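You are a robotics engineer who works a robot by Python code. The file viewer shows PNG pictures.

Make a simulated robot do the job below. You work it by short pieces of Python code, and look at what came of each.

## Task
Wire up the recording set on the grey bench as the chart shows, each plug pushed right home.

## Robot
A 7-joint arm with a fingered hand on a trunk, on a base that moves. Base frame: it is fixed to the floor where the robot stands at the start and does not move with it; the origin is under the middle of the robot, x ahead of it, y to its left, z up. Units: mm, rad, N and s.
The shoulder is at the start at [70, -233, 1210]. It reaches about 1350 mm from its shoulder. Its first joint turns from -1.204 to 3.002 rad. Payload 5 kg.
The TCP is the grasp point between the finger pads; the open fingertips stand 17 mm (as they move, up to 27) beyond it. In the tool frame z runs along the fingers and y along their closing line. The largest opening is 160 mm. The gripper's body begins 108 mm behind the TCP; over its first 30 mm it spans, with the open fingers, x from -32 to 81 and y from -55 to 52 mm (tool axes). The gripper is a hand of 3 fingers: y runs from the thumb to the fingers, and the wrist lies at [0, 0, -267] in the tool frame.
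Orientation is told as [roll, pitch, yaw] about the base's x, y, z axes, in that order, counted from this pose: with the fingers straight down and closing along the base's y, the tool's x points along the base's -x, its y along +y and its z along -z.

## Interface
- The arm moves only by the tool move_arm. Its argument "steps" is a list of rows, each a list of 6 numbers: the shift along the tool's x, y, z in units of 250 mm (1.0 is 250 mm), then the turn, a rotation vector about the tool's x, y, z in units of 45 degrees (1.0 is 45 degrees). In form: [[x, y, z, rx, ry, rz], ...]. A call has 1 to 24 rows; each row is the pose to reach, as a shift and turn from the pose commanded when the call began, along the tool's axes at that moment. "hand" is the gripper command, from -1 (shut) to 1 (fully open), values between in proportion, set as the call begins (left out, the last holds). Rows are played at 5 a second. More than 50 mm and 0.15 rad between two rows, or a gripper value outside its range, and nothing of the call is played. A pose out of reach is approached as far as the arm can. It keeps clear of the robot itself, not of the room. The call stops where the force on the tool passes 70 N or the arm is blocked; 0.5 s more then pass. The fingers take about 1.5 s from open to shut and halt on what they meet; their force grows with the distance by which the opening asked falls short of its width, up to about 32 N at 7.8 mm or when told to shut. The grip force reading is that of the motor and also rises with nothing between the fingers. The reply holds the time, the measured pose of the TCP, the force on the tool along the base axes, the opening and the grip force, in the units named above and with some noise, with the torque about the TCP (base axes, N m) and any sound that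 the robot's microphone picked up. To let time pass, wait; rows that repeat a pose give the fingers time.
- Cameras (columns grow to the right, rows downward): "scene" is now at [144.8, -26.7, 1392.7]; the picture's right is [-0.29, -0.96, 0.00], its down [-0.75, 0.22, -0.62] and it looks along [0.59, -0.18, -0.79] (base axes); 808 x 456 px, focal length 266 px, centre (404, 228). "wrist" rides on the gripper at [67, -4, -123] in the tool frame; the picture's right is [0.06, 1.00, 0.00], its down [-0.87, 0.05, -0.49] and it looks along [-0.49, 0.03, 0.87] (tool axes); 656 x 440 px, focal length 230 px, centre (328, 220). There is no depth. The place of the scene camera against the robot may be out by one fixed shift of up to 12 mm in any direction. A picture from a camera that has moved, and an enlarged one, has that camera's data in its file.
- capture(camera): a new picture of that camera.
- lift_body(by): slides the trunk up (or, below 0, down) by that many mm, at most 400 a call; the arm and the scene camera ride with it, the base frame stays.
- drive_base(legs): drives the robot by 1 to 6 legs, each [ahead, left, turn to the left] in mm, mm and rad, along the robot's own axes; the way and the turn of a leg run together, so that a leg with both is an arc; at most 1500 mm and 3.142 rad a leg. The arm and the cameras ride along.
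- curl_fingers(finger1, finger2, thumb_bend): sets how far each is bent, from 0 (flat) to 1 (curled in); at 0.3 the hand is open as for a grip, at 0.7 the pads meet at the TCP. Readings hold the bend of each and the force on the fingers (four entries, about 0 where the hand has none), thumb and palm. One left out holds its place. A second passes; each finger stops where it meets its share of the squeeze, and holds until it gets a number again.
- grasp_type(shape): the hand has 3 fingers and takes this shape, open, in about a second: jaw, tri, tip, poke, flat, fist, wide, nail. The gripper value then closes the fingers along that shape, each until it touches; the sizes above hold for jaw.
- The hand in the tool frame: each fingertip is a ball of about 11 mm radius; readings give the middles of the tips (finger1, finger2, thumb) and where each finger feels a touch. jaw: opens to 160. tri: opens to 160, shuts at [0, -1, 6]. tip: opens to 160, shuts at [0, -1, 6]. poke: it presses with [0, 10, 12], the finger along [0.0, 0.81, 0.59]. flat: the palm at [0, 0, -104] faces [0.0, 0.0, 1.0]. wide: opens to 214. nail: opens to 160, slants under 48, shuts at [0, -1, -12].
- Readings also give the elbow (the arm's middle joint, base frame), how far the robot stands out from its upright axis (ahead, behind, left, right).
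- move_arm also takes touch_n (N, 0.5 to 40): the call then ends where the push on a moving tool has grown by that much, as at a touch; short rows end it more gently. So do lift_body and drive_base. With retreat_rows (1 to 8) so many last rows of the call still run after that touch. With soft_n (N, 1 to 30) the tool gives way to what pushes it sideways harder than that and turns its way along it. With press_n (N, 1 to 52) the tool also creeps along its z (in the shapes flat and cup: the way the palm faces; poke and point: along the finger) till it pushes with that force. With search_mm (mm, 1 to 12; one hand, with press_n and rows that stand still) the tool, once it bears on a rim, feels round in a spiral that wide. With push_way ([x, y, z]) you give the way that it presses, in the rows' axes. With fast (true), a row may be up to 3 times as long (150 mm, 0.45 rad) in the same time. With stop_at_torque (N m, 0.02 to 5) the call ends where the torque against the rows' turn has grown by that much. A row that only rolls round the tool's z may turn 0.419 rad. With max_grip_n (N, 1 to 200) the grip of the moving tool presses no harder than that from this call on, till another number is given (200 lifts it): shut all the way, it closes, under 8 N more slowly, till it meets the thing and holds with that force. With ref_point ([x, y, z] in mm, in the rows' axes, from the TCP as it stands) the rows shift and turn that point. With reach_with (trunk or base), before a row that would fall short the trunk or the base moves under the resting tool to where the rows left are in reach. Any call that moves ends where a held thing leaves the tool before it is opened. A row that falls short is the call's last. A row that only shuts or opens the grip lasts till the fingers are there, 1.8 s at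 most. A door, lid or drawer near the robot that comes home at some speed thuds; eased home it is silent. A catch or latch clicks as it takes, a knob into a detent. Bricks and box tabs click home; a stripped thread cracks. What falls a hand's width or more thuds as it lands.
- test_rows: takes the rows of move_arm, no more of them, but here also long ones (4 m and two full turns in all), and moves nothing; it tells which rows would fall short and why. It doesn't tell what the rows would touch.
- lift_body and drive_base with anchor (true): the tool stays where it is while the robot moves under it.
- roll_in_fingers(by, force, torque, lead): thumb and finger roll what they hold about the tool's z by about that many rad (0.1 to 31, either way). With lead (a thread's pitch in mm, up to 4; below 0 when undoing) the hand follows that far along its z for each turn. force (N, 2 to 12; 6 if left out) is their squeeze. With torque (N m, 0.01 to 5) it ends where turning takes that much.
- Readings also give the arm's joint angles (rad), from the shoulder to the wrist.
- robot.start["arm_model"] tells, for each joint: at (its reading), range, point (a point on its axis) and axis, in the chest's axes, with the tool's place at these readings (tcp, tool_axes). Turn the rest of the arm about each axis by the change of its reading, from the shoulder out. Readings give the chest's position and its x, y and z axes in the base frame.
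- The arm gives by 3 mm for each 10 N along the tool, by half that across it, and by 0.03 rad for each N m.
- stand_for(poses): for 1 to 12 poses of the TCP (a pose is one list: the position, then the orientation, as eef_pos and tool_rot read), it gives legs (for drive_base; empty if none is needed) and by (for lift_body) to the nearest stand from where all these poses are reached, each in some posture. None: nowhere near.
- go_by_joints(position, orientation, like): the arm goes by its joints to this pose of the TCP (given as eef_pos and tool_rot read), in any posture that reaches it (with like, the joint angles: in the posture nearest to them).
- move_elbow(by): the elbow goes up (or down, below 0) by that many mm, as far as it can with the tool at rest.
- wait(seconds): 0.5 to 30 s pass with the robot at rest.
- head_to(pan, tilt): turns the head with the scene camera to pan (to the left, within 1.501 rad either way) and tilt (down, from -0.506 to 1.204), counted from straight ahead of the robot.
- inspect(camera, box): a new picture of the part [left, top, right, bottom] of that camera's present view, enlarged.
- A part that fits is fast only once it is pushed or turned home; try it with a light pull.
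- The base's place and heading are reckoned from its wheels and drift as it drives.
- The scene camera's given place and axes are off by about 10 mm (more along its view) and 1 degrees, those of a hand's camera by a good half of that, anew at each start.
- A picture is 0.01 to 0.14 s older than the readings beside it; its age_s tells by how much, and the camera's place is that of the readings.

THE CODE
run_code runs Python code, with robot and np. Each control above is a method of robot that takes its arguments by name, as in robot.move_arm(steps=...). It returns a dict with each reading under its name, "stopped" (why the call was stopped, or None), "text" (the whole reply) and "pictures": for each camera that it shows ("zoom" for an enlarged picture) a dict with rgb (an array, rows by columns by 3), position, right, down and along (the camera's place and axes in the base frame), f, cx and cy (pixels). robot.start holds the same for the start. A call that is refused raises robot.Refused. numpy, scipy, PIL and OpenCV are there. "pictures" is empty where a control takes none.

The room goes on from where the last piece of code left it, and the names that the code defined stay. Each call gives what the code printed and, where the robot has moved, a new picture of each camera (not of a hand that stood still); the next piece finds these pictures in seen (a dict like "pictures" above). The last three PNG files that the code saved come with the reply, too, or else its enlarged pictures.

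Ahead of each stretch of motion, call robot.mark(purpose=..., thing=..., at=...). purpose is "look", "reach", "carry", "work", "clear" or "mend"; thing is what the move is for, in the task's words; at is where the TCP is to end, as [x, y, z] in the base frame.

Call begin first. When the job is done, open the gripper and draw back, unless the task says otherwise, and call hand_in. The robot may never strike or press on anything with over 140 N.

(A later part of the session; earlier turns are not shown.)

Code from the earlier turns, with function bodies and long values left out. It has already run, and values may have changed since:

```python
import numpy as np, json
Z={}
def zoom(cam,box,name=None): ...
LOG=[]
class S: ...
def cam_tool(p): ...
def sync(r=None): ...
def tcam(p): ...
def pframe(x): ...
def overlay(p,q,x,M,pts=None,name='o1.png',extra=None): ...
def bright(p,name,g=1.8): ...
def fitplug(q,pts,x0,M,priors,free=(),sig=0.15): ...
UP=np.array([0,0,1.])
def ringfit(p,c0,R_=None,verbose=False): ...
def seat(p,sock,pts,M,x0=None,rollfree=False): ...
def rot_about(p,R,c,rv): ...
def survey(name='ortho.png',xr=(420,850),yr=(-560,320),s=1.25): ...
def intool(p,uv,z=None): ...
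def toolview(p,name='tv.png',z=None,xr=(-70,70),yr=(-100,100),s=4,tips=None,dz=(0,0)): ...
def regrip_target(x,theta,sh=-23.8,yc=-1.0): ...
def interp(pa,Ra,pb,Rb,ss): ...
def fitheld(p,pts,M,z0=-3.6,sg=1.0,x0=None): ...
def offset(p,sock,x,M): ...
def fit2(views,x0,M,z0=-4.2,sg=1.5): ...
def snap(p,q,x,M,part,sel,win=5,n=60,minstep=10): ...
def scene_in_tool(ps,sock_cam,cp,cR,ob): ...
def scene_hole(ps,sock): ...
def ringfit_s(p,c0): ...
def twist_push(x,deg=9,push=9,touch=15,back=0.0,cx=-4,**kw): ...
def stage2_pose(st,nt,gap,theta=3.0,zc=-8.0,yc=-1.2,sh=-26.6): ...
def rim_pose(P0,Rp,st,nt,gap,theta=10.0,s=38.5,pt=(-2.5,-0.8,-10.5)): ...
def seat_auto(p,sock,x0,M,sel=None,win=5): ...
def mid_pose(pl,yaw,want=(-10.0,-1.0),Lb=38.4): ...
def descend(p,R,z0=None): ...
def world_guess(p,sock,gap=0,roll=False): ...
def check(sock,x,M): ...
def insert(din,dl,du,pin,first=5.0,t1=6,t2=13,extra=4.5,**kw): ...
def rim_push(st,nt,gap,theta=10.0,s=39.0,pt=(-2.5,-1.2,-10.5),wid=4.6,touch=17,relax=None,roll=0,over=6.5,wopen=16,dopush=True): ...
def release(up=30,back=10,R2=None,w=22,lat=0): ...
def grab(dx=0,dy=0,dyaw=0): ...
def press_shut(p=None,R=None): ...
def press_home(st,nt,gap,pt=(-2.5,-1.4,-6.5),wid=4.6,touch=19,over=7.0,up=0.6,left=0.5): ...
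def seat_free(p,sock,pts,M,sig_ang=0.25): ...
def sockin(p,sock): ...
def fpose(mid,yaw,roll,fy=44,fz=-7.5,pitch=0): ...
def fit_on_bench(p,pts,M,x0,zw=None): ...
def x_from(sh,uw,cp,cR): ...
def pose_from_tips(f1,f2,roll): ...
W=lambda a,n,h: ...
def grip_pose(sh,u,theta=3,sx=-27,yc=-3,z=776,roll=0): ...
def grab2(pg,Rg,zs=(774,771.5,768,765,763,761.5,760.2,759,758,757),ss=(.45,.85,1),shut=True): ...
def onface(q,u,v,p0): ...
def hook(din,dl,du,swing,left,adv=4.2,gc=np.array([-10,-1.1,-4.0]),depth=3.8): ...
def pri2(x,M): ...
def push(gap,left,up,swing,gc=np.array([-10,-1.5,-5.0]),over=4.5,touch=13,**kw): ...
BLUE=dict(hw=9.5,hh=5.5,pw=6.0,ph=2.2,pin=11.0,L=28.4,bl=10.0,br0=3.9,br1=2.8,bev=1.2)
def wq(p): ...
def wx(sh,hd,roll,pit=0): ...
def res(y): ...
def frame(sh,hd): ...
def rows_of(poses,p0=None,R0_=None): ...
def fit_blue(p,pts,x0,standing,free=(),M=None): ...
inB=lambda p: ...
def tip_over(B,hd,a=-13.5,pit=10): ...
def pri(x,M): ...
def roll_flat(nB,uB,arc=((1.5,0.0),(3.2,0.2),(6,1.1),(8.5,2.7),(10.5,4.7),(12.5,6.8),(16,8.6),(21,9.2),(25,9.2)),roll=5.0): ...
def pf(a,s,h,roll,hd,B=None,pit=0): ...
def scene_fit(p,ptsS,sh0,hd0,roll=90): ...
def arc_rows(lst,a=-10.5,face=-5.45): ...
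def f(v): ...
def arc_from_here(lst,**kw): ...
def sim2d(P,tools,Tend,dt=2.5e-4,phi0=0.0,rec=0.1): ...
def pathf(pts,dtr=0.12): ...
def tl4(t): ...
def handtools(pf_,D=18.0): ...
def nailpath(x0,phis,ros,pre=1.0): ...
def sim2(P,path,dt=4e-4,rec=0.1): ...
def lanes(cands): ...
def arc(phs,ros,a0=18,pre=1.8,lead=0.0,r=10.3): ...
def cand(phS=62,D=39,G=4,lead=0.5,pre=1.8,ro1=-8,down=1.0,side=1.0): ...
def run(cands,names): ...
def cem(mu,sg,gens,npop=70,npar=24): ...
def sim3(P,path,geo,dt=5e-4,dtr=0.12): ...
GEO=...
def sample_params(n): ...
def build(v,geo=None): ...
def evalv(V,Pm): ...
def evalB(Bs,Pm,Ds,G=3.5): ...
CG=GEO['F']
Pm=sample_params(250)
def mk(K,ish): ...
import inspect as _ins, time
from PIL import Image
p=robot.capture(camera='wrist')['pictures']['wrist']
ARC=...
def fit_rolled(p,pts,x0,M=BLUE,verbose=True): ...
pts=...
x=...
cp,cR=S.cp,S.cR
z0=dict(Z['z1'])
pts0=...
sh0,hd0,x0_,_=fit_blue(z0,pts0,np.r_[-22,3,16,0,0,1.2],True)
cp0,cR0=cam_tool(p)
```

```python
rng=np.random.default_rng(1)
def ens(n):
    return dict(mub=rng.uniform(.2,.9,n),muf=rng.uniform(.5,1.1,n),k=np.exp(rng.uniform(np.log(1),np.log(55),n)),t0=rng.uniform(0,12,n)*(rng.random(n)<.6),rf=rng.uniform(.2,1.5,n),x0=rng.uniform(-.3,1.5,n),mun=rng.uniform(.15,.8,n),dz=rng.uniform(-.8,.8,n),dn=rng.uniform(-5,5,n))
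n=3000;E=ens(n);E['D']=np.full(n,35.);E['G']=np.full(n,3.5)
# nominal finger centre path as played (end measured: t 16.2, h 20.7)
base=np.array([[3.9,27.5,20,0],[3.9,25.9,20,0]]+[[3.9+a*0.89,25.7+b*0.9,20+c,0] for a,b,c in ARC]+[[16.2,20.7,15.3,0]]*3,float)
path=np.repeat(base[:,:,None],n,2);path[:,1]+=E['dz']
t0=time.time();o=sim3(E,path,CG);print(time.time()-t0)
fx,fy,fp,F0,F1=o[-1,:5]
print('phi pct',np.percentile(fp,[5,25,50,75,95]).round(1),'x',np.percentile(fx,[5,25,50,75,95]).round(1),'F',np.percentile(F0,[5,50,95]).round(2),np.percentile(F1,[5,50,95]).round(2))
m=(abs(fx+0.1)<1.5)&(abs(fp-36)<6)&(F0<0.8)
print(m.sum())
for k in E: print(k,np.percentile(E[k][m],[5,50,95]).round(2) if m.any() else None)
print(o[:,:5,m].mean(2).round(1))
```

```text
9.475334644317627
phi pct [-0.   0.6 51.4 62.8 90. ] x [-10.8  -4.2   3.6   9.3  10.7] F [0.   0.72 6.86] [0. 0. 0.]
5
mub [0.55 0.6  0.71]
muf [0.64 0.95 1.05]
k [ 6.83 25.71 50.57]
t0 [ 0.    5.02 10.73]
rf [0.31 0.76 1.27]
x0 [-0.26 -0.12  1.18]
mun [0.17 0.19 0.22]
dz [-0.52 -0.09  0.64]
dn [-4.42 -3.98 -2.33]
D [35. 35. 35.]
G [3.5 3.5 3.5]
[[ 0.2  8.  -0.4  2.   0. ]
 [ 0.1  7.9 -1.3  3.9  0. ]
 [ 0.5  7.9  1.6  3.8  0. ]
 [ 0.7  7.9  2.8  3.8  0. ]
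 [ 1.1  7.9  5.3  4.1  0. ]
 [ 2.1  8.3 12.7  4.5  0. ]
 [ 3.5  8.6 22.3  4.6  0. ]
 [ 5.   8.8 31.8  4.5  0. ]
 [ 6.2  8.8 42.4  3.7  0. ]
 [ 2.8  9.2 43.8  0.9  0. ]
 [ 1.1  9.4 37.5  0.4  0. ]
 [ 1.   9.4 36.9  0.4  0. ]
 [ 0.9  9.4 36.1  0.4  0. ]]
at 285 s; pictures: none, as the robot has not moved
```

```python
src=_ins.getsource(sim3).replace('def sim3','def sim4').replace("ph=np.zeros(n);","ph=np.radians(P['ph0'])+0;").replace("y=hy+rf;","y=hy*np.cos(ph)+hx*np.sin(ph)+rf;")
exec(src);SIM4=src
def ens2(n):
    E=dict(mub=rng.uniform(.25,.8,n),muf=rng.uniform(.55,1.05,n),k=np.exp(rng.uniform(np.log(.5),np.log(40),n)),t0=rng.uniform(0,10,n)*(rng.random(n)<.5),rf=rng.uniform(.3,1.4,n),mun=rng.uniform(.15,.8,n),dz=rng.uniform(-.6,.6,n),dn=rng.uniform(-5,5,n),ph0=rng.uniform(31,41,n))
    ph=np.radians(E['ph0']);rf=E['rf'];hx=5.45-rf;hy=8.2-rf;y=hy*np.cos(ph)+hx*np.sin(ph)+rf
    xs=np.linspace(-6,8,1401)[:,None];dx=16.2-xs;dy=20.7+E['dz']-y
    lx=dx*np.cos(ph)-dy*np.sin(ph);ly=dx*np.sin(ph)+dy*np.cos(ph)
    d=np.hypot(lx-np.clip(lx,-hx,hx),ly-np.clip(ly,-hy,hy))-rf-10.3
    E['x0']=xs[np.argmin(abs(d+rng.uniform(.1,.5,n)),0),0]
    return E
n=2500;E=ens2(n);E['D']=np.full(n,34.);E['G']=np.full(n,3.5)
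path=np.repeat(np.array([[16.2,20.7,15.3,0]]*6)[:,:,None],n,2);path[:,1]+=E['dz']
o=sim4(E,path,CG);fx,fy,fp,F0,F1=o[-1,:5]
m=(abs(fp-36)<6)&(F0<0.6)&(abs(fp-o[-2,2])<.5)
print(m.sum(),np.percentile(fp,[5,25,50,75,95]).round(1),np.percentile(E['x0'],[5,50,95]))
for k in E: print(k,np.percentile(E[k][m],[5,25,50,75,95]).round(2))
print(np.percentile(F0[m],[5,50,95]))
E2={k:v[m] for k,v in E.items() if k not in 'DG'}
```

```text
1469 [-0.   0.  33.5 37.7 40.3] [-0.03  0.82  1.81]
mub [0.34 0.47 0.58 0.7  0.78]
muf [0.59 0.71 0.84 0.95 1.03]
k [ 0.58  1.28  3.31  9.11 25.65]
t0 [0.   0.   0.   4.42 8.92]
rf [0.36 0.58 0.85 1.13 1.35]
mun [0.18 0.31 0.48 0.64 0.77]
dz [-0.51 -0.2   0.11  0.37  0.55]
dn [-4.56 -2.35  0.14  2.44  4.57]
ph0 [32.28 34.82 37.16 39.13 40.63]
x0 [0.21 0.66 1.02 1.39 1.91]
D [34. 34. 34. 34. 34.]
G [3.5 3.5 3.5 3.5 3.5]
[0.05275786 0.14811066 0.26885447]
at 285 s; pictures: none, as the robot has not moved
```

```python
K0=np.array([16.2,20.7,15.3])
def mk2(K,ish,nshut=4):
    B=[[*K0,0],[*K0,0]]+[[*k,float(i>=ish)] for i,k in enumerate(K)];e=B[-1]
    return np.array(B+[[*e[:3],1]]*nshut+[[e[0],e[1]+5,e[2],1],[e[0],e[1]+12,e[2],1],[e[0],e[1]+12,e[2],1]],float)
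def evalC(Bs,Pm,G=3.5,D=34.):
    n=len(Pm['mub']);P={k:np.tile(a,len(Bs)) for k,a in Pm.items()};P['D']=np.full(n*len(Bs),D);P['G']=np.full(n*len(Bs),G)
    path=np.concatenate([np.repeat(B[:,:,None],n,2) for B in Bs],2);path[:,1]+=P['dz']
    o=sim4(P,path,CG);rel=o[-1,2]-path[-1,2];ok=(o[-1,1]>11)&(rel>62)&(rel<115);return ok.reshape(len(Bs),n),o
w_=np.clip(E2['k']+E2['t0']*2,4,20);idx=rng.choice(len(w_),100,replace=False,p=w_/w_.sum());Es={k:v[idx] for k,v in E2.items()}
C=dict(nom=[(18,19.2,13),(19.3,17.3,10),(20.5,15.4,6.8),(21.6,13.4,3.2),(22.3,12.2,1.2),(23,11.8,.5)],
 down=[(16.2,19.2,13),(16.2,17.3,10),(16.2,15.4,6.8),(16.2,13.4,3.2),(16.2,12.2,1.2),(16.2,11.8,.5)],
 mid=[(16.6,19.2,13),(17.2,17.3,10),(18,15.4,6.8),(19,13.4,3.2),(19.5,12.2,1.2),(20,11.8,.5)],
 inn=[(15.2,19.2,13),(14.2,17.3,10),(13.2,15.4,6.8),(12.2,13.4,3.2),(12.2,12.2,1.2),(12.2,11.8,.5)])
t0=time.time();ok,o=evalC([mk2(K,4) for K in C.values()],Es);print(time.time()-t0)
o=o.reshape(len(o),6,len(C),-1)
for i,k in enumerate(C):
    print(k,ok[i].mean());print(np.median(o[:,:5,i],2).round(1).T)
```

```text
3.264737844467163
nom 0.0
[[ 0.9  2.4  3.5  4.   4.3  4.6  4.9  4.9  4.8  4.8  4.8  4.5  1.7  2. ]
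 [ 9.5  9.2  8.6  7.7  6.7  6.   5.8  5.8  5.8  5.8  5.8  8.   9.4  9.3]
 [36.7 46.3 57.4 68.9 77.8 81.4 82.4 82.  81.7 81.5 81.2 62.8 39.9 44.5]
 [ 0.2  0.2  0.4  0.2  0.2  0.9  1.4  1.9  2.3  2.6  2.8  1.4  0.   0. ]
 [ 0.   0.   0.   0.   1.   3.1  4.3  4.5  4.7  4.8  4.8  1.5  0.   0. ]]
down 0.02
[[ 0.9  1.2  0.5 -0.3 -0.8 -0.4 -0.3 -0.2 -0.2 -0.2 -0.2 -0.8 -4.  -3.7]
 [ 9.5  9.2  8.7  7.7  6.7  6.1  5.8  5.8  5.8  5.8  5.8  8.   9.4  9.3]
 [36.7 43.9 56.7 68.8 77.8 81.  82.1 82.3 82.4 82.4 82.5 64.8 40.2 44.7]
 [ 0.2  0.6  0.4  0.3  0.5  1.4  2.   2.4  2.7  2.9  3.1  1.4  0.   0. ]
 [ 0.   0.   0.   0.   0.7  2.3  3.3  3.7  3.9  4.1  4.3  1.4  0.   0. ]]
mid 0.0
[[ 0.9  1.5  1.5  1.5  1.7  2.1  2.4  2.4  2.3  2.3  2.3  1.8 -1.  -0.8]
 [ 9.5  9.2  8.7  7.8  6.7  6.   5.8  5.8  5.8  5.8  5.9  8.1  9.4  9.3]
 [36.7 44.3 56.7 68.7 77.8 80.8 82.1 81.9 81.6 81.4 81.2 63.6 39.9 44.5]
 [ 0.2  0.6  0.4  0.2  0.2  0.9  1.5  2.   2.3  2.6  2.9  1.4  0.   0. ]
 [ 0.   0.   0.   0.   0.9  2.9  4.1  4.3  4.5  4.6  4.7  1.5  0.   0. ]]
inn 0.12
[[ 0.9  0.4 -1.5 -3.3 -4.5 -4.1 -4.  -3.9 -3.9 -3.9 -3.9 -4.5 -7.4 -7.4]
 [ 9.5  9.2  8.7  7.8  6.8  6.1  5.9  5.9  5.9  5.9  5.9  8.1  9.4  9.3]
 [36.7 42.9 56.6 68.4 77.1 80.6 81.4 81.7 81.9 82.1 82.2 65.2 40.4 44.7]
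 [ 0.2  0.7  0.4  0.3  0.8  1.6  2.2  2.5  2.8  3.   3.2  1.4  0.   0. ]
 [ 0.   0.   0.   0.   0.5  2.1  3.1  3.5  3.8  4.   4.1  1.4  0.   0. ]]
at 285 s; pictures: none, as the robot has not moved
```

```python
def cem(mu,ish,sd,it=5,pop=48,G=3.5,Pm=None):
    Pm=Pm or Es;best=None
    for i in range(it):
        Ks=mu+np.cumsum(rng.normal(size=(pop,)+mu.shape),1)*sd*.6+rng.normal(size=(pop,)+mu.shape)*sd*.5;Ks[0]=mu
        Ks[:,:,1]=np.maximum(Ks[:,:,1],10.5)
        th=Ks[:,:,1]-34*np.sin(np.radians(Ks[:,:,2]))+1.2*np.cos(np.radians(Ks[:,:,2]))
        Ks[:,:,2]=np.where(th<11.5,np.degrees(np.arcsin((Ks[:,:,1]+1.2-11.5)/34)),Ks[:,:,2])
        ok,o=evalC([mk2(K,ish,3) for K in Ks],Pm,G);sc=ok.mean(1)
        rel=(o[-1,2].reshape(pop,-1)-Ks[:,-1,2][:,None]);held=(o[-1,1]>11).reshape(pop,-1)
        sc2=sc+0.3*(held*np.exp(-((rel-90)/30)**2)).mean(1)
        el=np.argsort(-sc2)[:8];print(i,sc[0].round(2),sc[el].round(2))
        mu=Ks[el].mean(0);sd=sd*.85
    return mu
E60={k:v[:60] for k,v in Es.items()}
res={}
t0=time.time()
for ish in (2,4):
    res[ish]=cem(np.array(C['mid'],float),ish,np.array([2,1,3.]),it=4,Pm=E60);print(ish,res[ish].round(1).tolist(),time.time()-t0)
```

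```text
0 0.0 [0.25 0.17 0.07 0.07 0.03 0.03 0.03 0.03]
1 0.02 [0.77 0.72 0.25 0.22 0.15 0.1  0.08 0.08]
2 0.22 [0.68 0.67 0.62 0.57 0.47 0.42 0.37 0.3 ]
3 0.62 [0.97 0.93 0.9  0.87 0.85 0.82 0.8  0.8 ]
2 [[16.6, 18.6, 7.3], [15.3, 16.8, 1.5], [14.1, 13.8, -2.9], [13.6, 10.9, -5.3], [14.8, 10.7, -9.8], [15.0, 11.2, -8.5]] 39.020451068878174
0 0.0 [1.   0.8  0.8  0.75 0.72 0.65 0.62 0.48]
1 0.72 [0.95 0.93 0.88 0.85 0.8  0.78 0.78 0.77]
2 0.8 [0.97 0.93 0.93 0.93 0.92 0.92 0.9  0.9 ]
3 0.97 [1.   1.   1.   0.98 0.98 0.98 0.98 0.97]
4 [[15.5, 19.4, 11.9], [16.6, 16.5, 7.9], [16.0, 14.5, 3.4], [13.6, 11.3, -1.9], [13.8, 10.7, -2.3], [14.5, 11.2, -5.8]] 77.88044357299805
at 285 s; pictures: none, as the robot has not moved
```

```python
idx=rng.choice(len(w_),250,replace=False,p=w_/w_.sum());Eb={k:v[idx].copy() for k,v in E2.items()}
C2=dict(opt=res[4],
 a=[(16,19.2,12),(16,16.8,7.5),(15.7,14.3,3),(14.6,12,-2),(14.2,10.8,-4.5),(14.4,10.8,-6)],
 b=[(16.2,19.2,12),(16.6,16.8,7.5),(17,14.3,3),(17,12,-2),(17,10.8,-4.5),(17,10.8,-6)],
 c=[(16,19.2,12),(16,16.8,7.5),(15.7,14.3,3),(14.6,12,-1),(14.2,10.8,-1),(14.4,10.8,-1)],
 d=[(16,19.2,12),(16,16.8,7.5),(15.7,14.3,1),(14.6,12,-5),(14.2,10.8,-9),(14.4,10.8,-11)])
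for G in (3.5,6):
    ok,o=evalC([mk2(K,4) for K in C2.values()],Eb,G);o=o.reshape(len(o),6,len(C2),-1)
    for i,k in enumerate(C2):
        print(G,k,ok[i].mean(),'final phi',np.percentile(o[-1,2,i],[5,50,95]).round(0))
        if G==3.5 and k in('opt','a'): print(np.median(o[:,:5,i],2).round(1).T)
```

```text
3.5 opt 0.988 final phi [69. 79. 89.]
[[ 0.9  0.8  0.6 -0.8 -2.1 -2.1 -1.7 -1.7 -1.7 -1.7 -1.7 -0.7 -0.7 -0.6]
 [ 9.4  9.2  8.2  7.2  5.7  5.6  5.4  5.4  5.4  5.4  5.4  7.8 14.8 14.8]
 [37.4 43.8 62.5 74.5 85.8 87.1 90.  90.  90.  90.  90.  80.2 79.3 79.3]
 [ 0.2  0.7  0.3  0.3  2.1  2.6  2.6  3.   3.2  3.4  3.6  3.2  3.3  3.4]
 [ 0.   0.   0.   0.   3.2  4.   6.2  6.2  6.3  6.3  6.4  3.2  3.3  3.4]]
3.5 a 0.964 final phi [59. 78. 88.]
[[ 0.9  1.2  0.2 -1.2 -1.1 -1.3 -1.1 -1.1 -1.  -1.  -1.  -0.4 -0.2 -0.2]
 [ 9.4  9.2  8.3  7.1  6.   5.5  5.3  5.3  5.3  5.3  5.3  7.5 14.5 14.5]
 [37.4 45.  61.1 75.1 83.6 87.4 89.2 89.4 89.5 89.6 89.6 79.8 77.9 77.8]
 [ 0.2  0.6  0.3  0.3  1.7  2.8  3.1  3.4  3.6  3.7  3.8  3.2  3.3  3.4]
 [ 0.   0.   0.   0.   2.4  5.5  6.5  6.6  6.7  6.7  6.8  3.2  3.3  3.4]]
3.5 b 0.74 final phi [-3. 78. 85.]
3.5 c 0.968 final phi [65. 82. 92.]
3.5 d 0.956 final phi [53. 73. 84.]
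6 opt 0.988 final phi [70. 78. 92.]
6 a 0.964 final phi [59. 77. 91.]
6 b 0.736 final phi [-2. 76. 87.]
6 c 0.956 final phi [63. 80. 94.]
6 d 0.956 final phi [54. 73. 88.]
at 285 s; pictures: none, as the robot has not moved
```

```python
ARC2=[(-0.5,-1.4,-3.3),(-0.2,-2.8,-5.4),(0.1,-4.1,-7.5),(0,-5.2,-9.8),(-0.3,-6.3,-12),(-1.3,-7.8,-14.5),(-2.3,-9.2,-17)]
robot.mark(purpose='work',thing='blue lead plug',at=[float(v) for v in S.p+UP*-5])
r=arc_from_here(ARC2,touch_n=12)
print(sync())
z=zoom('wrist',[270,170,400,290],'z1');bright(z,'z1.png',1.6)
```

```text
stopped: None
t=286.7; eef_pos=[505.6, -142.7, 778.7]; tool_rot=[-0.032, 0.0, -2.616]; wrist_force=[0.7, -0.5, 0.6]; ft_torque=[0.02, -0.02, 0.02]; width=15.0; gripper_force=0.1; finger forces=[0.5, 0.0, 0.0, 0.1, 0.0, 0.0]; fingertips=[[14.6, 18.4, 5.9], [-14.7, 17.4, 6.2], [0.3, -18.6, 5.1]]; joint angles=[1.915, 0.586, -2.196, 2.377, -1.045, -0.086, -1.993]; elbow=[534.9, -517.7, 1349.6]
cmd [ 503.2 -143.3  780.1] [-1.9800e+00  1.1000e-01 -1.5022e+02] meas-cmd [ 2.4  0.6 -1.4] [-0.18  0.03  0.33]
EXTRA ['touch: [[15.9, 15.3, 18.8], -, -]', "joints allow a turn about the tool's z of: [4.887, -1.047]"]
(array([ 503.5, -142.5,  778.3]), array([-1.7200e+00, -1.1000e-01, -1.4997e+02]))
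at 287 s; pictures: scene, wrist, z1.png
```

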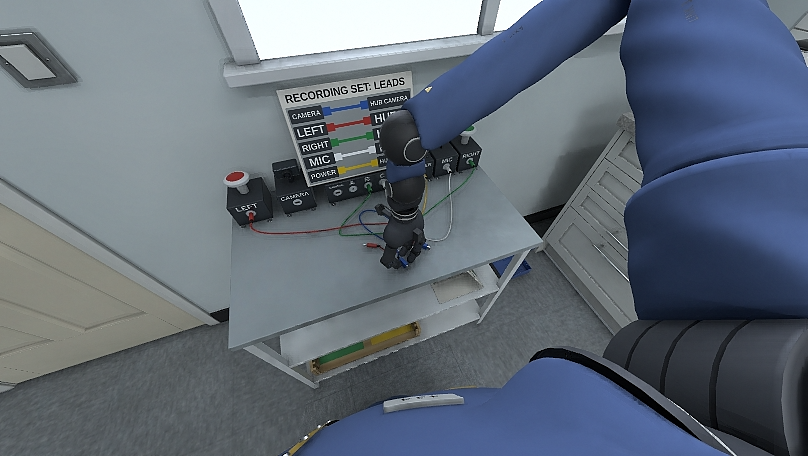

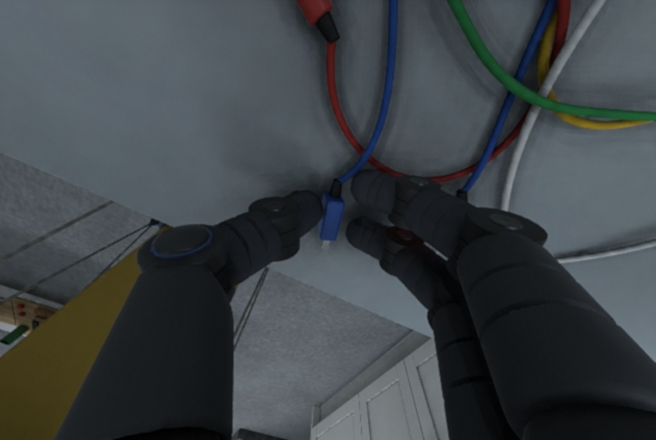

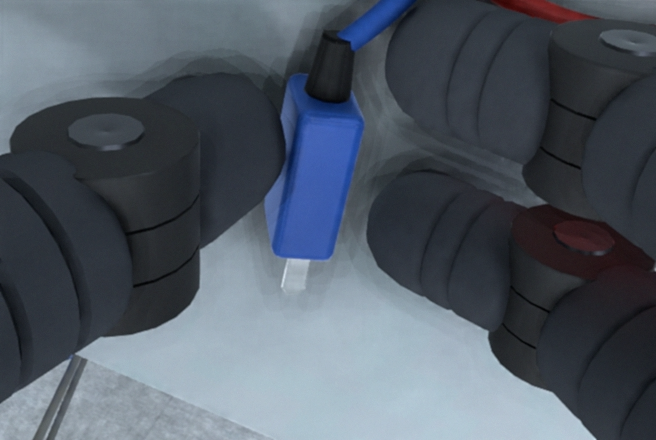

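```python
pts=dict(body=np.array([(290,76),(300,73),(283,110),(272,235),(272,252),(280,258),(305,259),(328,259),(334,250),(350,180),(364,122),(356,100)],float),pin=np.array([(284,270),(281,288),(305,290),(308,270)],float))
sh1,hd1,x1,_=fit_blue(Z['z1'],pts,np.r_[-22,-3,10,0,0,1.57],True)
print('now plug',inB(sh1).round(1),'f2',inB(S.cp+S.cR@np.array([-14.7,17.4,6.2])).round(1),'th',inB(S.cp+S.cR@np.array([.3,-18.6,5.1])).round(1))
n=5000;E=ens(n);E['D']=np.full(n,35.);E['G']=np.full(n,3.5)
base=np.array([[3.9,27.5,-20,0],[3.9,25.9,-20,0]]+[[3.9+a*0.89,25.7+b*0.9,-(20+c),0] for a,b,c in ARC]+[[16.2,20.7,-15.3,0]]*3,float);n1=len(base)-2
base=np.vstack([base,[[16.2+a,20.7+b,-(15.3+c),0] for a,b,c in ARC2],[[13.9,11.5,1.7,0]]*3])
path=np.repeat(base[:,:,None],n,2);path[:,1]+=E['dz']
t0=time.time();o=sim3(E,path,CG);print(time.time()-t0)
fx,fy,fp,F0,F1=o[n1,:5]
print('phi pct',np.percentile(fp,[5,25,50,75,95]).round(1),'x',np.percentile(fx,[5,25,50,75,95]).round(1),'F',np.percentile(F0,[5,50,95]).round(2),np.percentile(F1,[5,50,95]).round(2))
m=(abs(fx-.4)<2)&(abs(fp-36)<7)&(F0<0.8);m2=m&(abs(o[-1,2])<10)
print(m.sum(),m2.sum())
for k in E: print(k,np.percentile(E[k][m2],[5,50,95]).round(2) if m2.any() else None)
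print(np.median(o[:,:5,m2],2).round(1))
```

```text
shoulder [ 484.4 -148.   769.4] hdg 203.9 cost 17.5 tool [-19.3  -4.5   9.1] [ 6.2  0.7 85.7] {}
now plug [-4.7  6.8  9.4] f2 [ -9.4 -15.2  11.6] th [-24.3  20.8  13.7]
23.744786977767944
phi pct [ 0.  42.8 43.8 44.9 63.9] x [-1.6  3.8  6.8  7.3  7.9] F [0.   2.81 3.8 ] [0.   0.7  1.68]
50 14
mub [0.22 0.37 0.76]
muf [0.6  0.81 1.08]
k [ 1.12  4.25 23.76]
t0 [0.   0.56 7.38]
rf [0.43 0.92 1.45]
x0 [-0.2   0.68  1.3 ]
mun [0.27 0.5  0.73]
dz [-0.52  0.02  0.59]
dn [-3.71  3.05  4.29]
D [35. 35. 35.]
G [3.5 3.5 3.5]
[[-3.1  8.2  0.1  0.1  0. ]
 [-2.9  8.   1.   1.9  0.5]
 [-2.   8.4  7.3  1.6  0.3]
 [-1.   8.8 14.3  1.4  0.3]
 [-0.   9.  20.   1.5  0.3]
 [ 0.8  9.2 25.4  1.5  0.4]
 [-0.6  9.2 30.6  0.6  0.4]
 [ 0.   9.2 35.4  0.4  0.6]
 [ 0.5  9.2 40.   0.   0.5]
 [ 1.1  9.2 43.4  0.   0.5]
 [ 0.5  9.4 40.   0.   0.6]
 [-0.   9.4 38.7  0.   0.6]
 [-0.8  9.5 32.8  0.   0.6]
 [-2.7  9.3 21.4  0.   0.1]
 [-3.   9.1 16.6  0.   0.4]
 [-2.9  9.  14.3  0.   0.6]
 [-3.1  8.9 12.   0.   0.4]
 [-3.5  8.8  9.6  0.   0.2]
 [-4.2  8.5  4.5  0.   0.1]
 [-4.8  8.2  0.5  1.1  0. ]
 [-4.8  8.2  0.5  1.   0. ]
 [-4.8  8.2  0.5  1.   0. ]]
at 287 s; pictures: o1.png
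```

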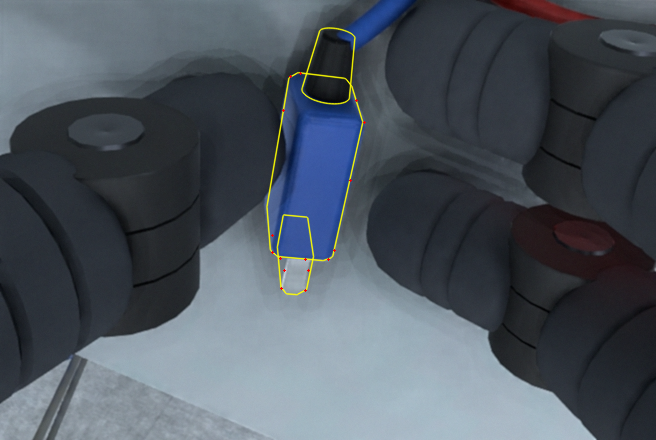

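```python
print(list(Z.keys()));print(len(LOG))
for i,r_ in enumerate(LOG):
    if i>=len(LOG)-32:
        print(i,r_['t'],np.round(r_['eef_pos'],0),np.degrees(r_['tool_rot']).round(0),r_.get('shape'),r_['width'],r_['gripper_force'],r_.get('finger forces'),r_.get('touch'),list(r_['pictures']))
```

```text
['chart', 'left', 'mid', 'right', 'leads', 'leads2', 'w1', 'w2', 'w3', 'hand', 'hand2', 'hand3', 'gl', 'x1', 'b1', 'b2', 'b3', 't1', 't2', 't3', 't4', 't5', 'v1a', 'v1b', 'v1c', 'v1d', 'v1e', 'v1f', 'sill', 'sill2', 'sR', 'v2a', 'v2b', 'v2c', 'g1', 'g1s', 'v3a', 'v3b', 'g2', 'h1', 'h2', 'h3', 'h1s', 'w', 'h', 'sv', 'sr', 'z1']
126
94 217.8 [641. -97. 759.] [ 4.  1. 46.] nail 4.2 4.3 [0.1, 2.1, 0.0, 0.0, 5.1, 0.1] [None, [-16.8, 7.1, -8.2], [-1.3, -10.6, -8.3]] []
95 225.8 [680.  94. 806.] [ 0.  0. 25.] nail 0.0 12.7 [0.0, 0.0, 0.1, 0.0, 0.1, 0.0] None []
96 227.1 [725.  93. 778.] [-0.  0. 40.] nail 18.9 0.0 [0.0, 0.0, 0.0, 0.1, 0.1, 0.0] None []
97 229.4 [727.  91. 759.] [ 0.  0. 46.] nail 18.9 0.2 [0.2, 0.3, 0.0, 0.0, 0.1, 0.0] [None, [-14.3, 20.8, -0.9], None] []
98 231.3 [726.  91. 759.] [ 0.  0. 46.] nail 4.8 5.1 [1.0, 2.9, 0.1, 0.0, 5.2, 0.1] [[14.3, 7.1, -0.6], [-16.9, 6.6, -8.0], [0.0, -9.0, -9.5]] []
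99 234.8 [716. 246. 800.] [-0. -1. -1.] nail 2.5 14.3 [1.8, 6.0, 0.1, 0.0, 11.8, 0.0] [[11.8, 0.0, -7.9], [-17.5, 4.8, -5.7], [-0.3, -8.2, -9.3]] []
100 235.8 [724. 246. 798.] [ 0. -2. -1.] nail 2.5 14.4 [1.8, 6.0, 0.0, 0.0, 11.8, 0.0] [[11.8, -1.1, -7.8], [-18.2, 4.4, -5.8], [-0.3, -6.1, -9.3]] []
101 237.6 [731. 246. 796.] [ 0. -2. -1.] nail 2.4 13.5 [1.0, 7.8, 0.1, 0.1, 14.9, 0.0] [[11.8, -1.3, -7.4], [-18.2, 5.1, -6.4], [0.2, -6.9, -8.6]] []
102 238.9 [736. 246. 796.] [ 0. -2.  4.] nail 1.7 14.2 [0.9, 4.8, 0.0, 0.0, 14.7, 0.0] [[12.1, -0.6, -6.8], [-17.9, 4.3, -4.8], [-0.5, -6.9, -6.8]] []
103 241.3 [744. 248. 797.] [ 0. -2.  7.] nail 0.0 17.7 [2.2, 7.1, 0.0, 0.0, 20.7, 0.0] [[12.6, 0.3, -5.6], [-12.0, 2.0, -4.0], [-2.8, -7.2, -5.5]] []
104 242.3 [741. 247. 800.] [ 0. -2.  7.] nail 19.0 0.2 [0.1, 0.0, 0.0, 0.0, 0.0, 0.0] None []
105 244.4 [671. 164. 843.] [-0. -0. 51.] nail 19.8 0.1 [0.0, 0.0, 0.0, 0.1, 0.0, 0.0] None []
106 249.0 [ 514. -149.  786.] [  -0.    0. -149.] nail 39.0 0.0 [0.0, 0.1, 0.0, 0.1, 0.0, 0.1] None []
107 251.4 [ 507. -133.  773.] [  -0.   10. -148.] nail 39.0 0.0 [0.1, 0.0, 0.0, 0.0, 0.1, 0.0] None []
108 252.4 [ 507. -140.  792.] [   2.    6. -150.] nail 39.0 0.1 [0.0, 0.0, 0.0, 0.0, 0.0, 0.1] None []
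109 253.4 [ 518. -188.  798.] [   5.    0. -152.] nail 63.4 0.1 [0.0, 0.0, 0.1, 0.0, 0.0, 0.0] None []
110 255.6 [ 520. -186.  791.] [   5.    0. -152.] nail 65.5 0.0 [0.0, 0.0, 0.0, 0.0, 1.9, 0.1] [None, None, [0.8, -42.2, 11.4]] []
111 257.9 [ 506. -164.  786.] [  10.    0. -152.] nail 65.4 0.0 [0.0, 0.0, 0.1, 0.1, 0.0, 0.0] None []
112 259.2 [ 516. -152.  767.] [   6.    4. -149.] nail 22.7 1.6 [0.0, 0.0, 0.0, 0.0, 0.0, 0.0] None []
113 261.6 [ 501. -132.  776.] [  18.    0. -149.] nail 18.7 0.1 [0.0, 0.0, 0.1, 0.0, 0.1, 0.0] None []
114 263.9 [ 500. -132.  769.] [  18.   -0. -153.] nail 18.4 0.1 [0.1, 0.2, 0.1, 0.0, 0.7, 0.0] [None, None, [0.4, -48.4, -6.9]] []
115 266.0 [ 504. -142.  766.] [  10.    0. -153.] nail 19.2 0.1 [0.0, 0.0, 0.0, 0.0, 0.0, 0.0] None []
116 267.3 [ 501. -135.  805.] [  10.    0. -153.] nail 19.2 0.1 [0.0, 0.0, 0.0, 0.0, 0.0, 0.0] None []
117 270.3 [ 498. -126.  796.] [  16.    0. -153.] jaw 34.4 0.0 [0.0, 0.0, 0.0, 0.1, 0.1, 0.0] None []
118 273.8 [ 499. -128.  787.] [  16.    0. -154.] jaw 14.8 0.1 [0.1, 1.1, 0.0, 0.0, 0.1, 0.0] [None, [-15.1, 11.8, 14.1], None] []
119 275.5 [ 504. -139.  784.] [  12.    0. -154.] jaw 14.1 0.1 [0.0, 0.7, 0.1, 0.1, 0.3, 0.1] [None, [-15.0, 9.0, 12.6], [0.1, -11.1, 13.2]] []
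120 277.5 [ 507. -143.  781.] [   7.    0. -154.] jaw 7.1 4.4 [0.8, 1.2, 0.0, 0.0, 3.2, 0.1] [[8.1, 4.6, 7.7], [-16.2, 8.8, 3.3], [-0.2, -6.3, 8.0]] []
121 279.5 [ 505. -141.  802.] [  -3.    0. -154.] jaw 22.1 0.1 [0.1, 0.0, 0.0, 0.0, 0.0, 0.0] None []
122 281.0 [ 498. -132.  792.] [  20.    0. -150.] jaw 13.7 0.0 [0.0, 0.0, 0.1, 0.0, 0.0, 0.0] None []
123 282.3 [ 497. -132.  788.] [  20.    0. -150.] jaw 13.9 0.1 [0.0, 0.8, 0.0, 0.0, 0.0, 0.0] [None, [-15.6, 14.6, 16.8], None] []
124 284.6 [ 504. -142.  784.] [  16.    0. -150.] jaw 13.5 0.1 [0.0, 0.2, 0.0, 0.0, 0.8, 0.0] [None, [-13.8, 8.7, 11.8], [-1.4, -21.1, 18.9]] []
125 286.7 [ 506. -143.  779.] [  -2.    0. -150.] jaw 15.0 0.1 [0.5, 0.0, 0.0, 0.1, 0.0, 0.0] [[15.9, 15.3, 18.8], None, None] []
at 287 s; pictures: none, as the robot has not moved
```

```python
def tile(keys,name,cols=2,w=656,h=440,g=1.3):
    rows=int(np.ceil(len(keys)/cols));im=Image.new('RGB',(cols*w,rows*h))
    from PIL import ImageDraw
    for i,k in enumerate(keys):
        a=Image.fromarray(np.clip(Z[k]['rgb'].astype(float)*g,0,255).astype(np.uint8)).resize((w,h));ImageDraw.Draw(a).text((5,5),k,fill=(255,255,0));im.paste(a,((i%cols)*w,(i//cols)*h))
    im.save(name)
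tile(['leads','leads2','w1','w2','w3','x1'],'t1.png',g=1.1)
tile(['b1','b2','b3','t1','t2','t3'],'t2.png')
tile(['t4','t5','v1a','v1b','v1c','v1d'],'t3.png')
```

```text
at 287 s; pictures: t1.png, t2.png, t3.png
```

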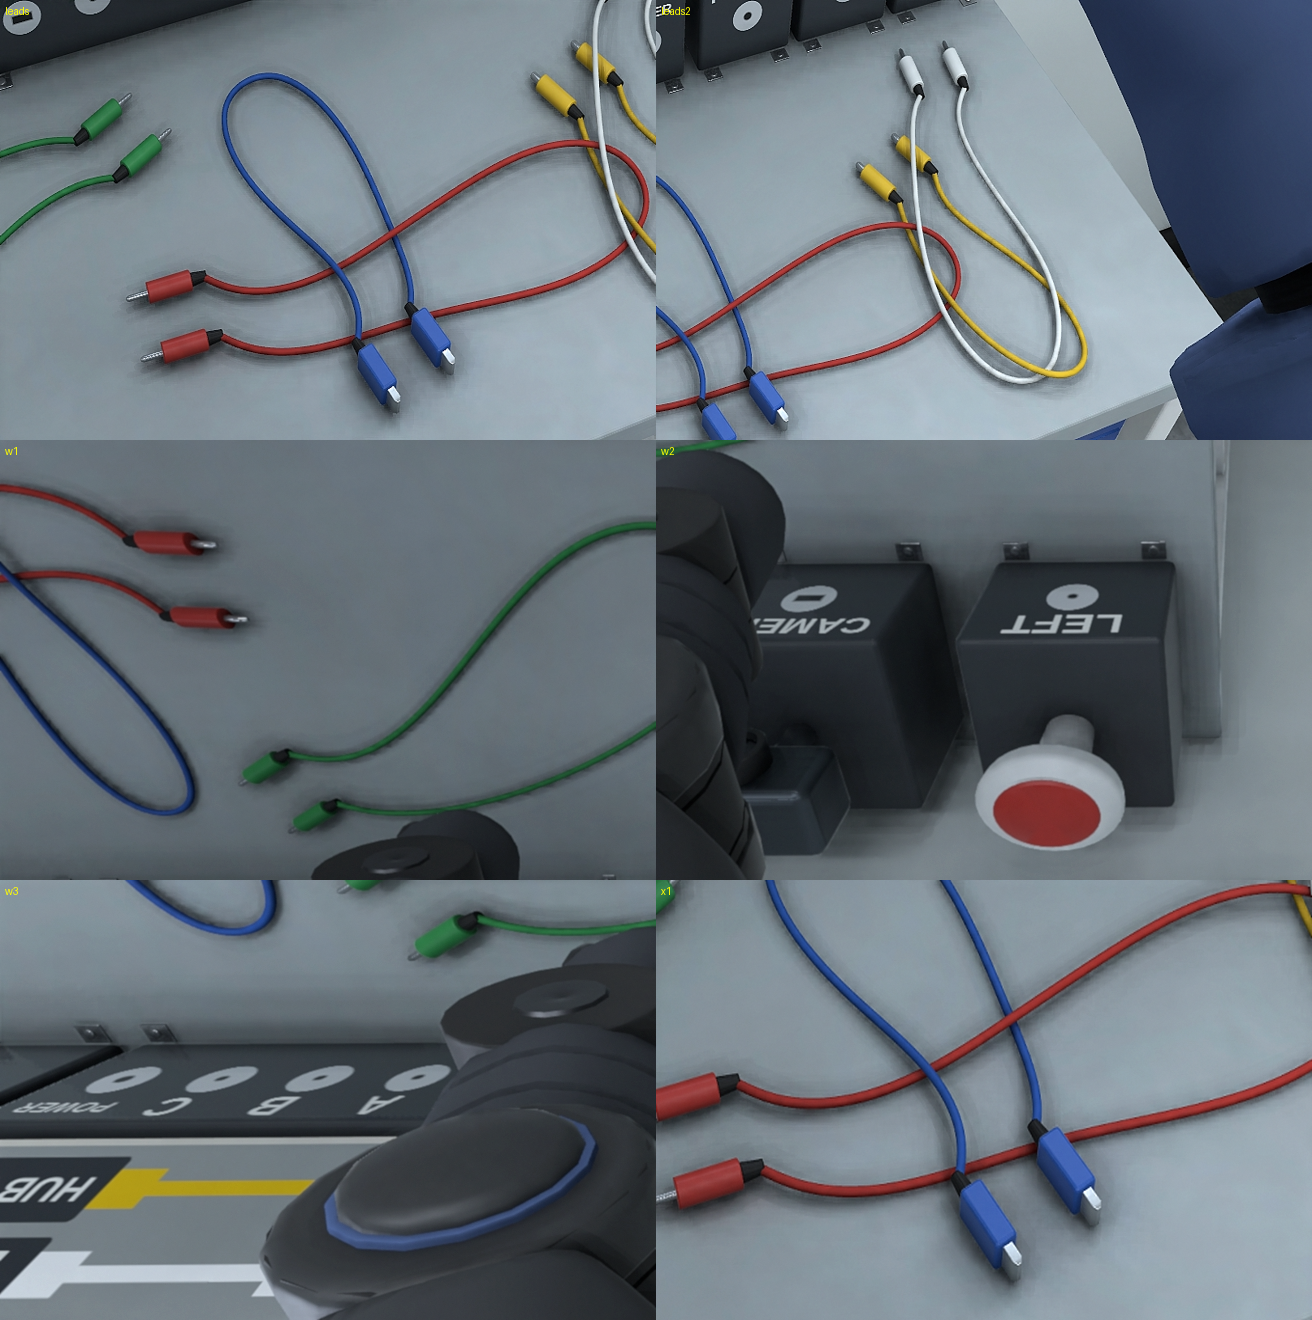

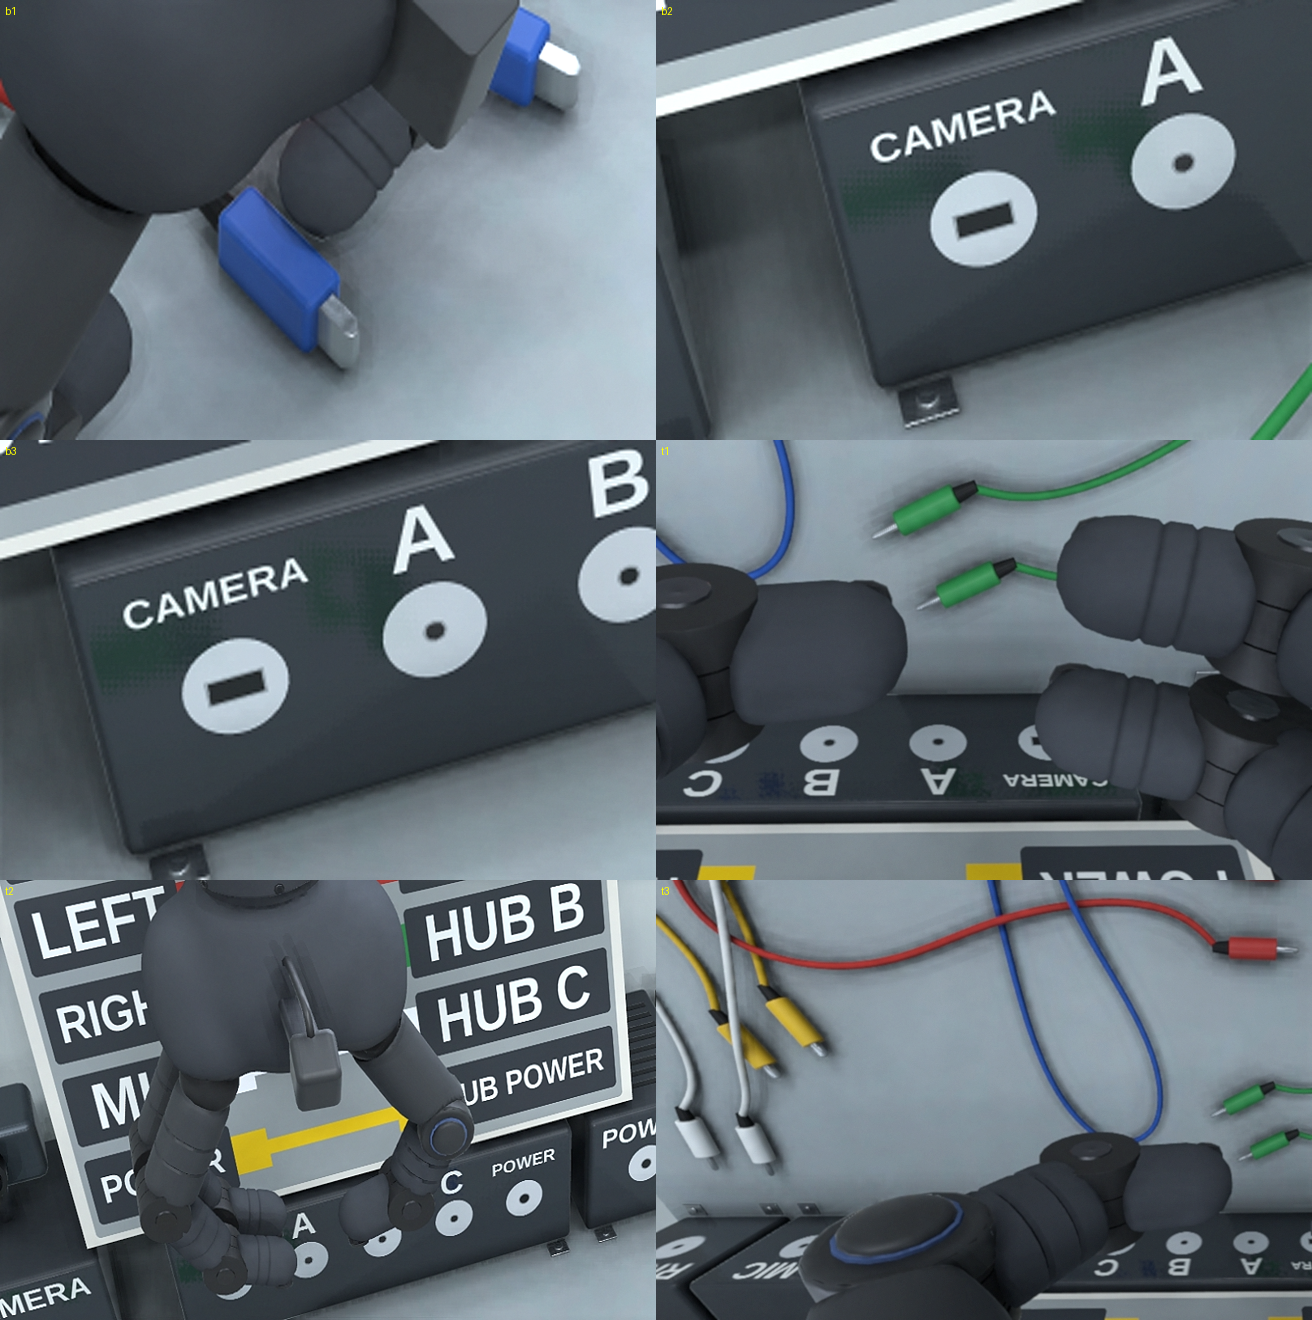

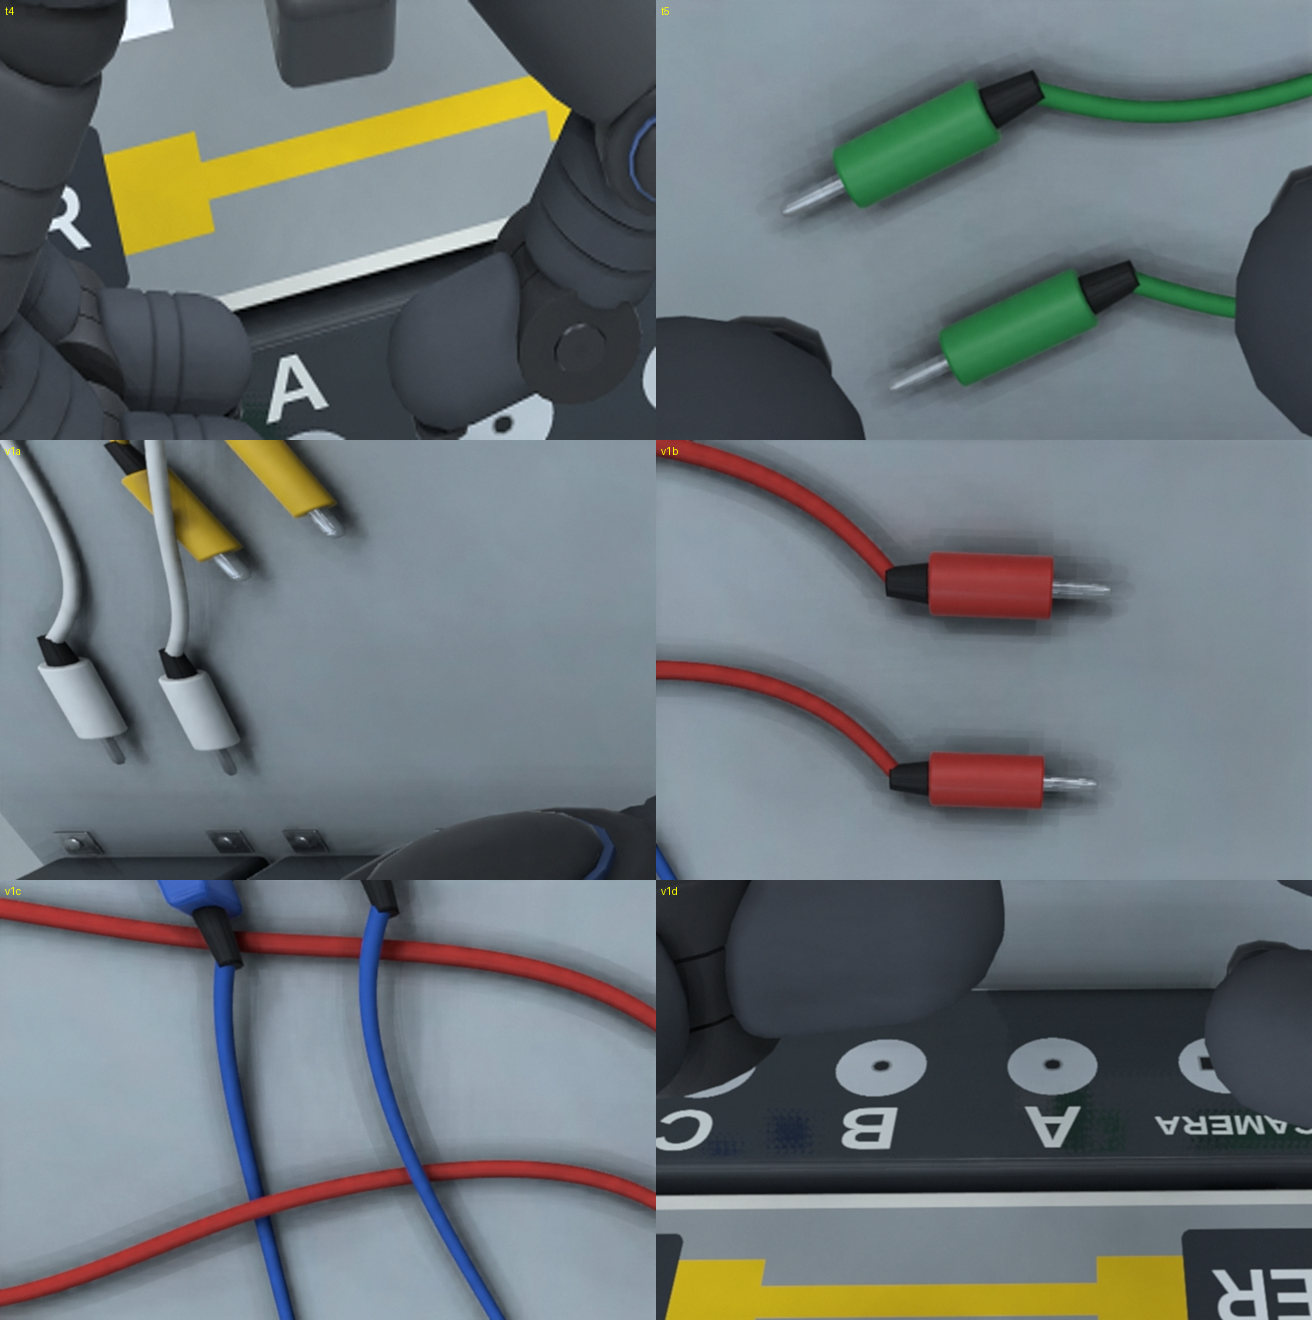

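```python
src=SIM4.replace('def sim4','def sim5').replace("on*(sp[j]+vt*dt)","on*(sp[j]+vt*dt)/(1+(P['cb'] if j<4 else P['cf'])*kn*dt)")
exec(src);SIM5=src
def ens3(n):
    c=np.exp(rng.uniform(np.log(.05),np.log(60),n))
    return dict(mub=rng.uniform(.1,.9,n),muf=rng.uniform(.2,1.1,n),k=np.exp(rng.uniform(np.log(.05),np.log(20),n)),t0=rng.uniform(0,3,n)*(rng.random(n)<.3),rf=rng.uniform(.05,1.4,n),x0=rng.uniform(-.3,1.5,n),mun=rng.uniform(.1,.9,n),dz=rng.uniform(-.8,.8,n),dn=rng.uniform(-8,4,n),ph0=np.zeros(n),cb=c*np.exp(rng.uniform(-2,.5,n)),cf=c)
n=9000;E=ens3(n);E['D']=np.full(n,35.);E['G']=np.full(n,3.5)
base=np.array([[4.8,27.5,-20,0],[4.8,25.9,-20,0]]+[[4.8+a*0.82,25.7+b*0.9,-(20+c),0] for a,b,c in ARC]+[[16.2,20.7,-15.3,0]]*3,float);n1=len(base)-2
base=np.vstack([base,[[16.2+a,20.7+b,-(15.3+c),0] for a,b,c in ARC2],[[13.9,11.5,1.7,0]]*2])
path=np.repeat(base[:,:,None],n,2);path[:,1]+=E['dz']
t0=time.time();o=sim5(E,path,CG,dtr=0.2);print(time.time()-t0)
fx,fy,fp,F0,F1=o[n1,:5]
m0=(abs(o[0,0]-E['x0'])<.5)&(abs(o[0,2])<3)
m=m0&(abs(fx-.4)<2)&(abs(fp-36)<7)&(F0<0.8);m2=m&(abs(o[-1,2])<10)
print(m0.sum(),m.sum(),m2.sum())
for k in E: print(k,np.percentile(E[k][m2],[5,25,50,75,95]).round(2) if m2.any() else None)
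print(np.median(o[:,:5,m2],2).round(1))
Ecal={k:v[m2] for k,v in E.items()};ocal=o[:,:,m2]
```

```text
65.31270337104797
8577 460 126
mub [0.13 0.23 0.4  0.69 0.88]
muf [0.21 0.3  0.52 0.82 1.  ]
k [ 0.09  0.86  2.56  4.98 14.67]
t0 [0.   0.   0.   1.38 2.68]
rf [0.11 0.45 0.87 1.22 1.36]
x0 [-0.24  0.1   0.47  0.89  1.35]
mun [0.15 0.33 0.54 0.7  0.84]
dz [-0.72 -0.49 -0.15  0.26  0.71]
dn [-7.29 -4.73 -1.03  1.61  3.36]
ph0 [0. 0. 0. 0. 0.]
cb [ 0.06  1.72  6.97 14.23 35.9 ]
cf [ 0.18  3.89 22.22 37.71 50.38]
D [35. 35. 35. 35. 35.]
G [3.5 3.5 3.5 3.5 3.5]
[[ 0.5  8.1  0.5  0.8  0. ]
 [ 0.6  8.   1.7  2.6  0.9]
 [ 1.1  8.2  5.5  2.4  0.7]
 [ 1.7  8.6 11.4  2.2  0.7]
 [ 2.   8.8 16.8  2.2  0.8]
 [ 1.8  9.1 22.7  1.9  0.8]
 [ 1.3  9.3 31.9  1.1  0.8]
 [ 0.3  9.3 35.1  0.3  1. ]
 [ 0.   9.3 36.8  0.   0.9]
 [-0.   9.4 37.6  0.   0.9]
 [-0.   9.4 37.4  0.   1. ]
 [-0.2  9.4 36.9  0.   1. ]
 [-0.3  9.5 35.4  0.   1. ]
 [-1.9  9.4 27.6  0.   0.4]
 [-2.9  9.2 18.8  0.   0.7]
 [-2.8  9.1 15.6  0.   0.9]
 [-2.9  9.  13.   0.   0.5]
 [-3.3  8.9 10.2  0.   0.2]
 [-4.2  8.5  4.3  0.   0.1]
 [-4.7  8.2  0.   1.3  0. ]
 [-4.8  8.2  0.   1.2  0. ]
 [-4.8  8.2  0.   1.2  0. ]]
at 287 s; pictures: none, as the robot has not moved
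```

```python
def smooth(B):
    # rows at 0.2 s -> 0.05 s steps with a first-order lag
    t=np.arange(0,len(B)-1+1e-9,.25);P=np.array([np.interp(t,np.arange(len(B)),B[:,j]) for j in range(4)]).T
    for i in range(1,len(P)): P[i,:3]=P[i-1,:3]+(P[i,:3]-P[i-1,:3])*0.45
    return P
def evalS(Bs,Pm,Ds):
    n=len(Pm['mub']);P={k:np.tile(a,len(Bs)) for k,a in Pm.items()};P['D']=np.repeat(Ds,n).astype(float);P['G']=np.full(n*len(Bs),3.5)
    path=np.concatenate([np.repeat(smooth(B)[:,:,None],n,2) for B in Bs],2);path[:,1]+=P['dz']
    o=sim5(P,path,CG,dtr=0.05);return o.reshape(len(o),6,len(Bs),n)
def mkS(K,L=7):
    B=[[K[0][0],28.5,K[0][2],0]]+[[*k,0] for k in K]
    return np.array(B+[B[-1]]*(L+2-len(B)),float)
Ec={k:v.copy() for k,v in Ecal.items() if k not in 'DG'};nn=len(Ec['mub'])
Ec['x0']=rng.uniform(-1,1,nn);Ec['dz']=rng.uniform(-.6,.6,nn)
CS={}
for t0_ in (2.5,4.3):
  for h0 in (25,23.5):
    CS[f'slow {t0_} {h0}']=[(t0_,h0,-20),(t0_+6,h0,-20),(t0_+12,h0-.3,-20),(t0_+17,h0,-20),(t0_+20,32,-20)]
    CS[f'fast {t0_} {h0}']=[(t0_,h0,-20),(t0_+17,h0-.3,-20),(t0_+21,32,-20)]
t0=time.time();o=evalS([mkS(K) for K in CS.values()],Ec,[35]*len(CS));print(time.time()-t0)
for i,k in enumerate(CS):
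    mx=o[:,2,i].max(0);fin=o[-1,2,i];print(k,'flat',(abs(fin-90)<15).mean().round(2),'max phi',np.percentile(mx,[10,25,50,75]).round(0),'flat if k<2.5',(abs(fin-90)<15)[(Ec['k']<2.5)&(Ec['t0']==0)].mean().round(2))
```

```text
4.446106672286987
slow 2.5 25 flat 0.03 max phi [26. 29. 33. 38.] flat if k<2.5 0.1
fast 2.5 25 flat 0.08 max phi [24. 27. 37. 41.] flat if k<2.5 0.1
slow 2.5 23.5 flat 0.17 max phi [34. 36. 39. 46.] flat if k<2.5 0.26
fast 2.5 23.5 flat 0.17 max phi [33. 35. 41. 47.] flat if k<2.5 0.29
slow 4.3 25 flat 0.02 max phi [26. 28. 32. 34.] flat if k<2.5 0.06
fast 4.3 25 flat 0.03 max phi [25. 28. 33. 38.] flat if k<2.5 0.1
slow 4.3 23.5 flat 0.19 max phi [34. 36. 39. 49.] flat if k<2.5 0.29
fast 4.3 23.5 flat 0.21 max phi [34. 37. 41. 48.] flat if k<2.5 0.42
at 287 s; pictures: none, as the robot has not moved
```

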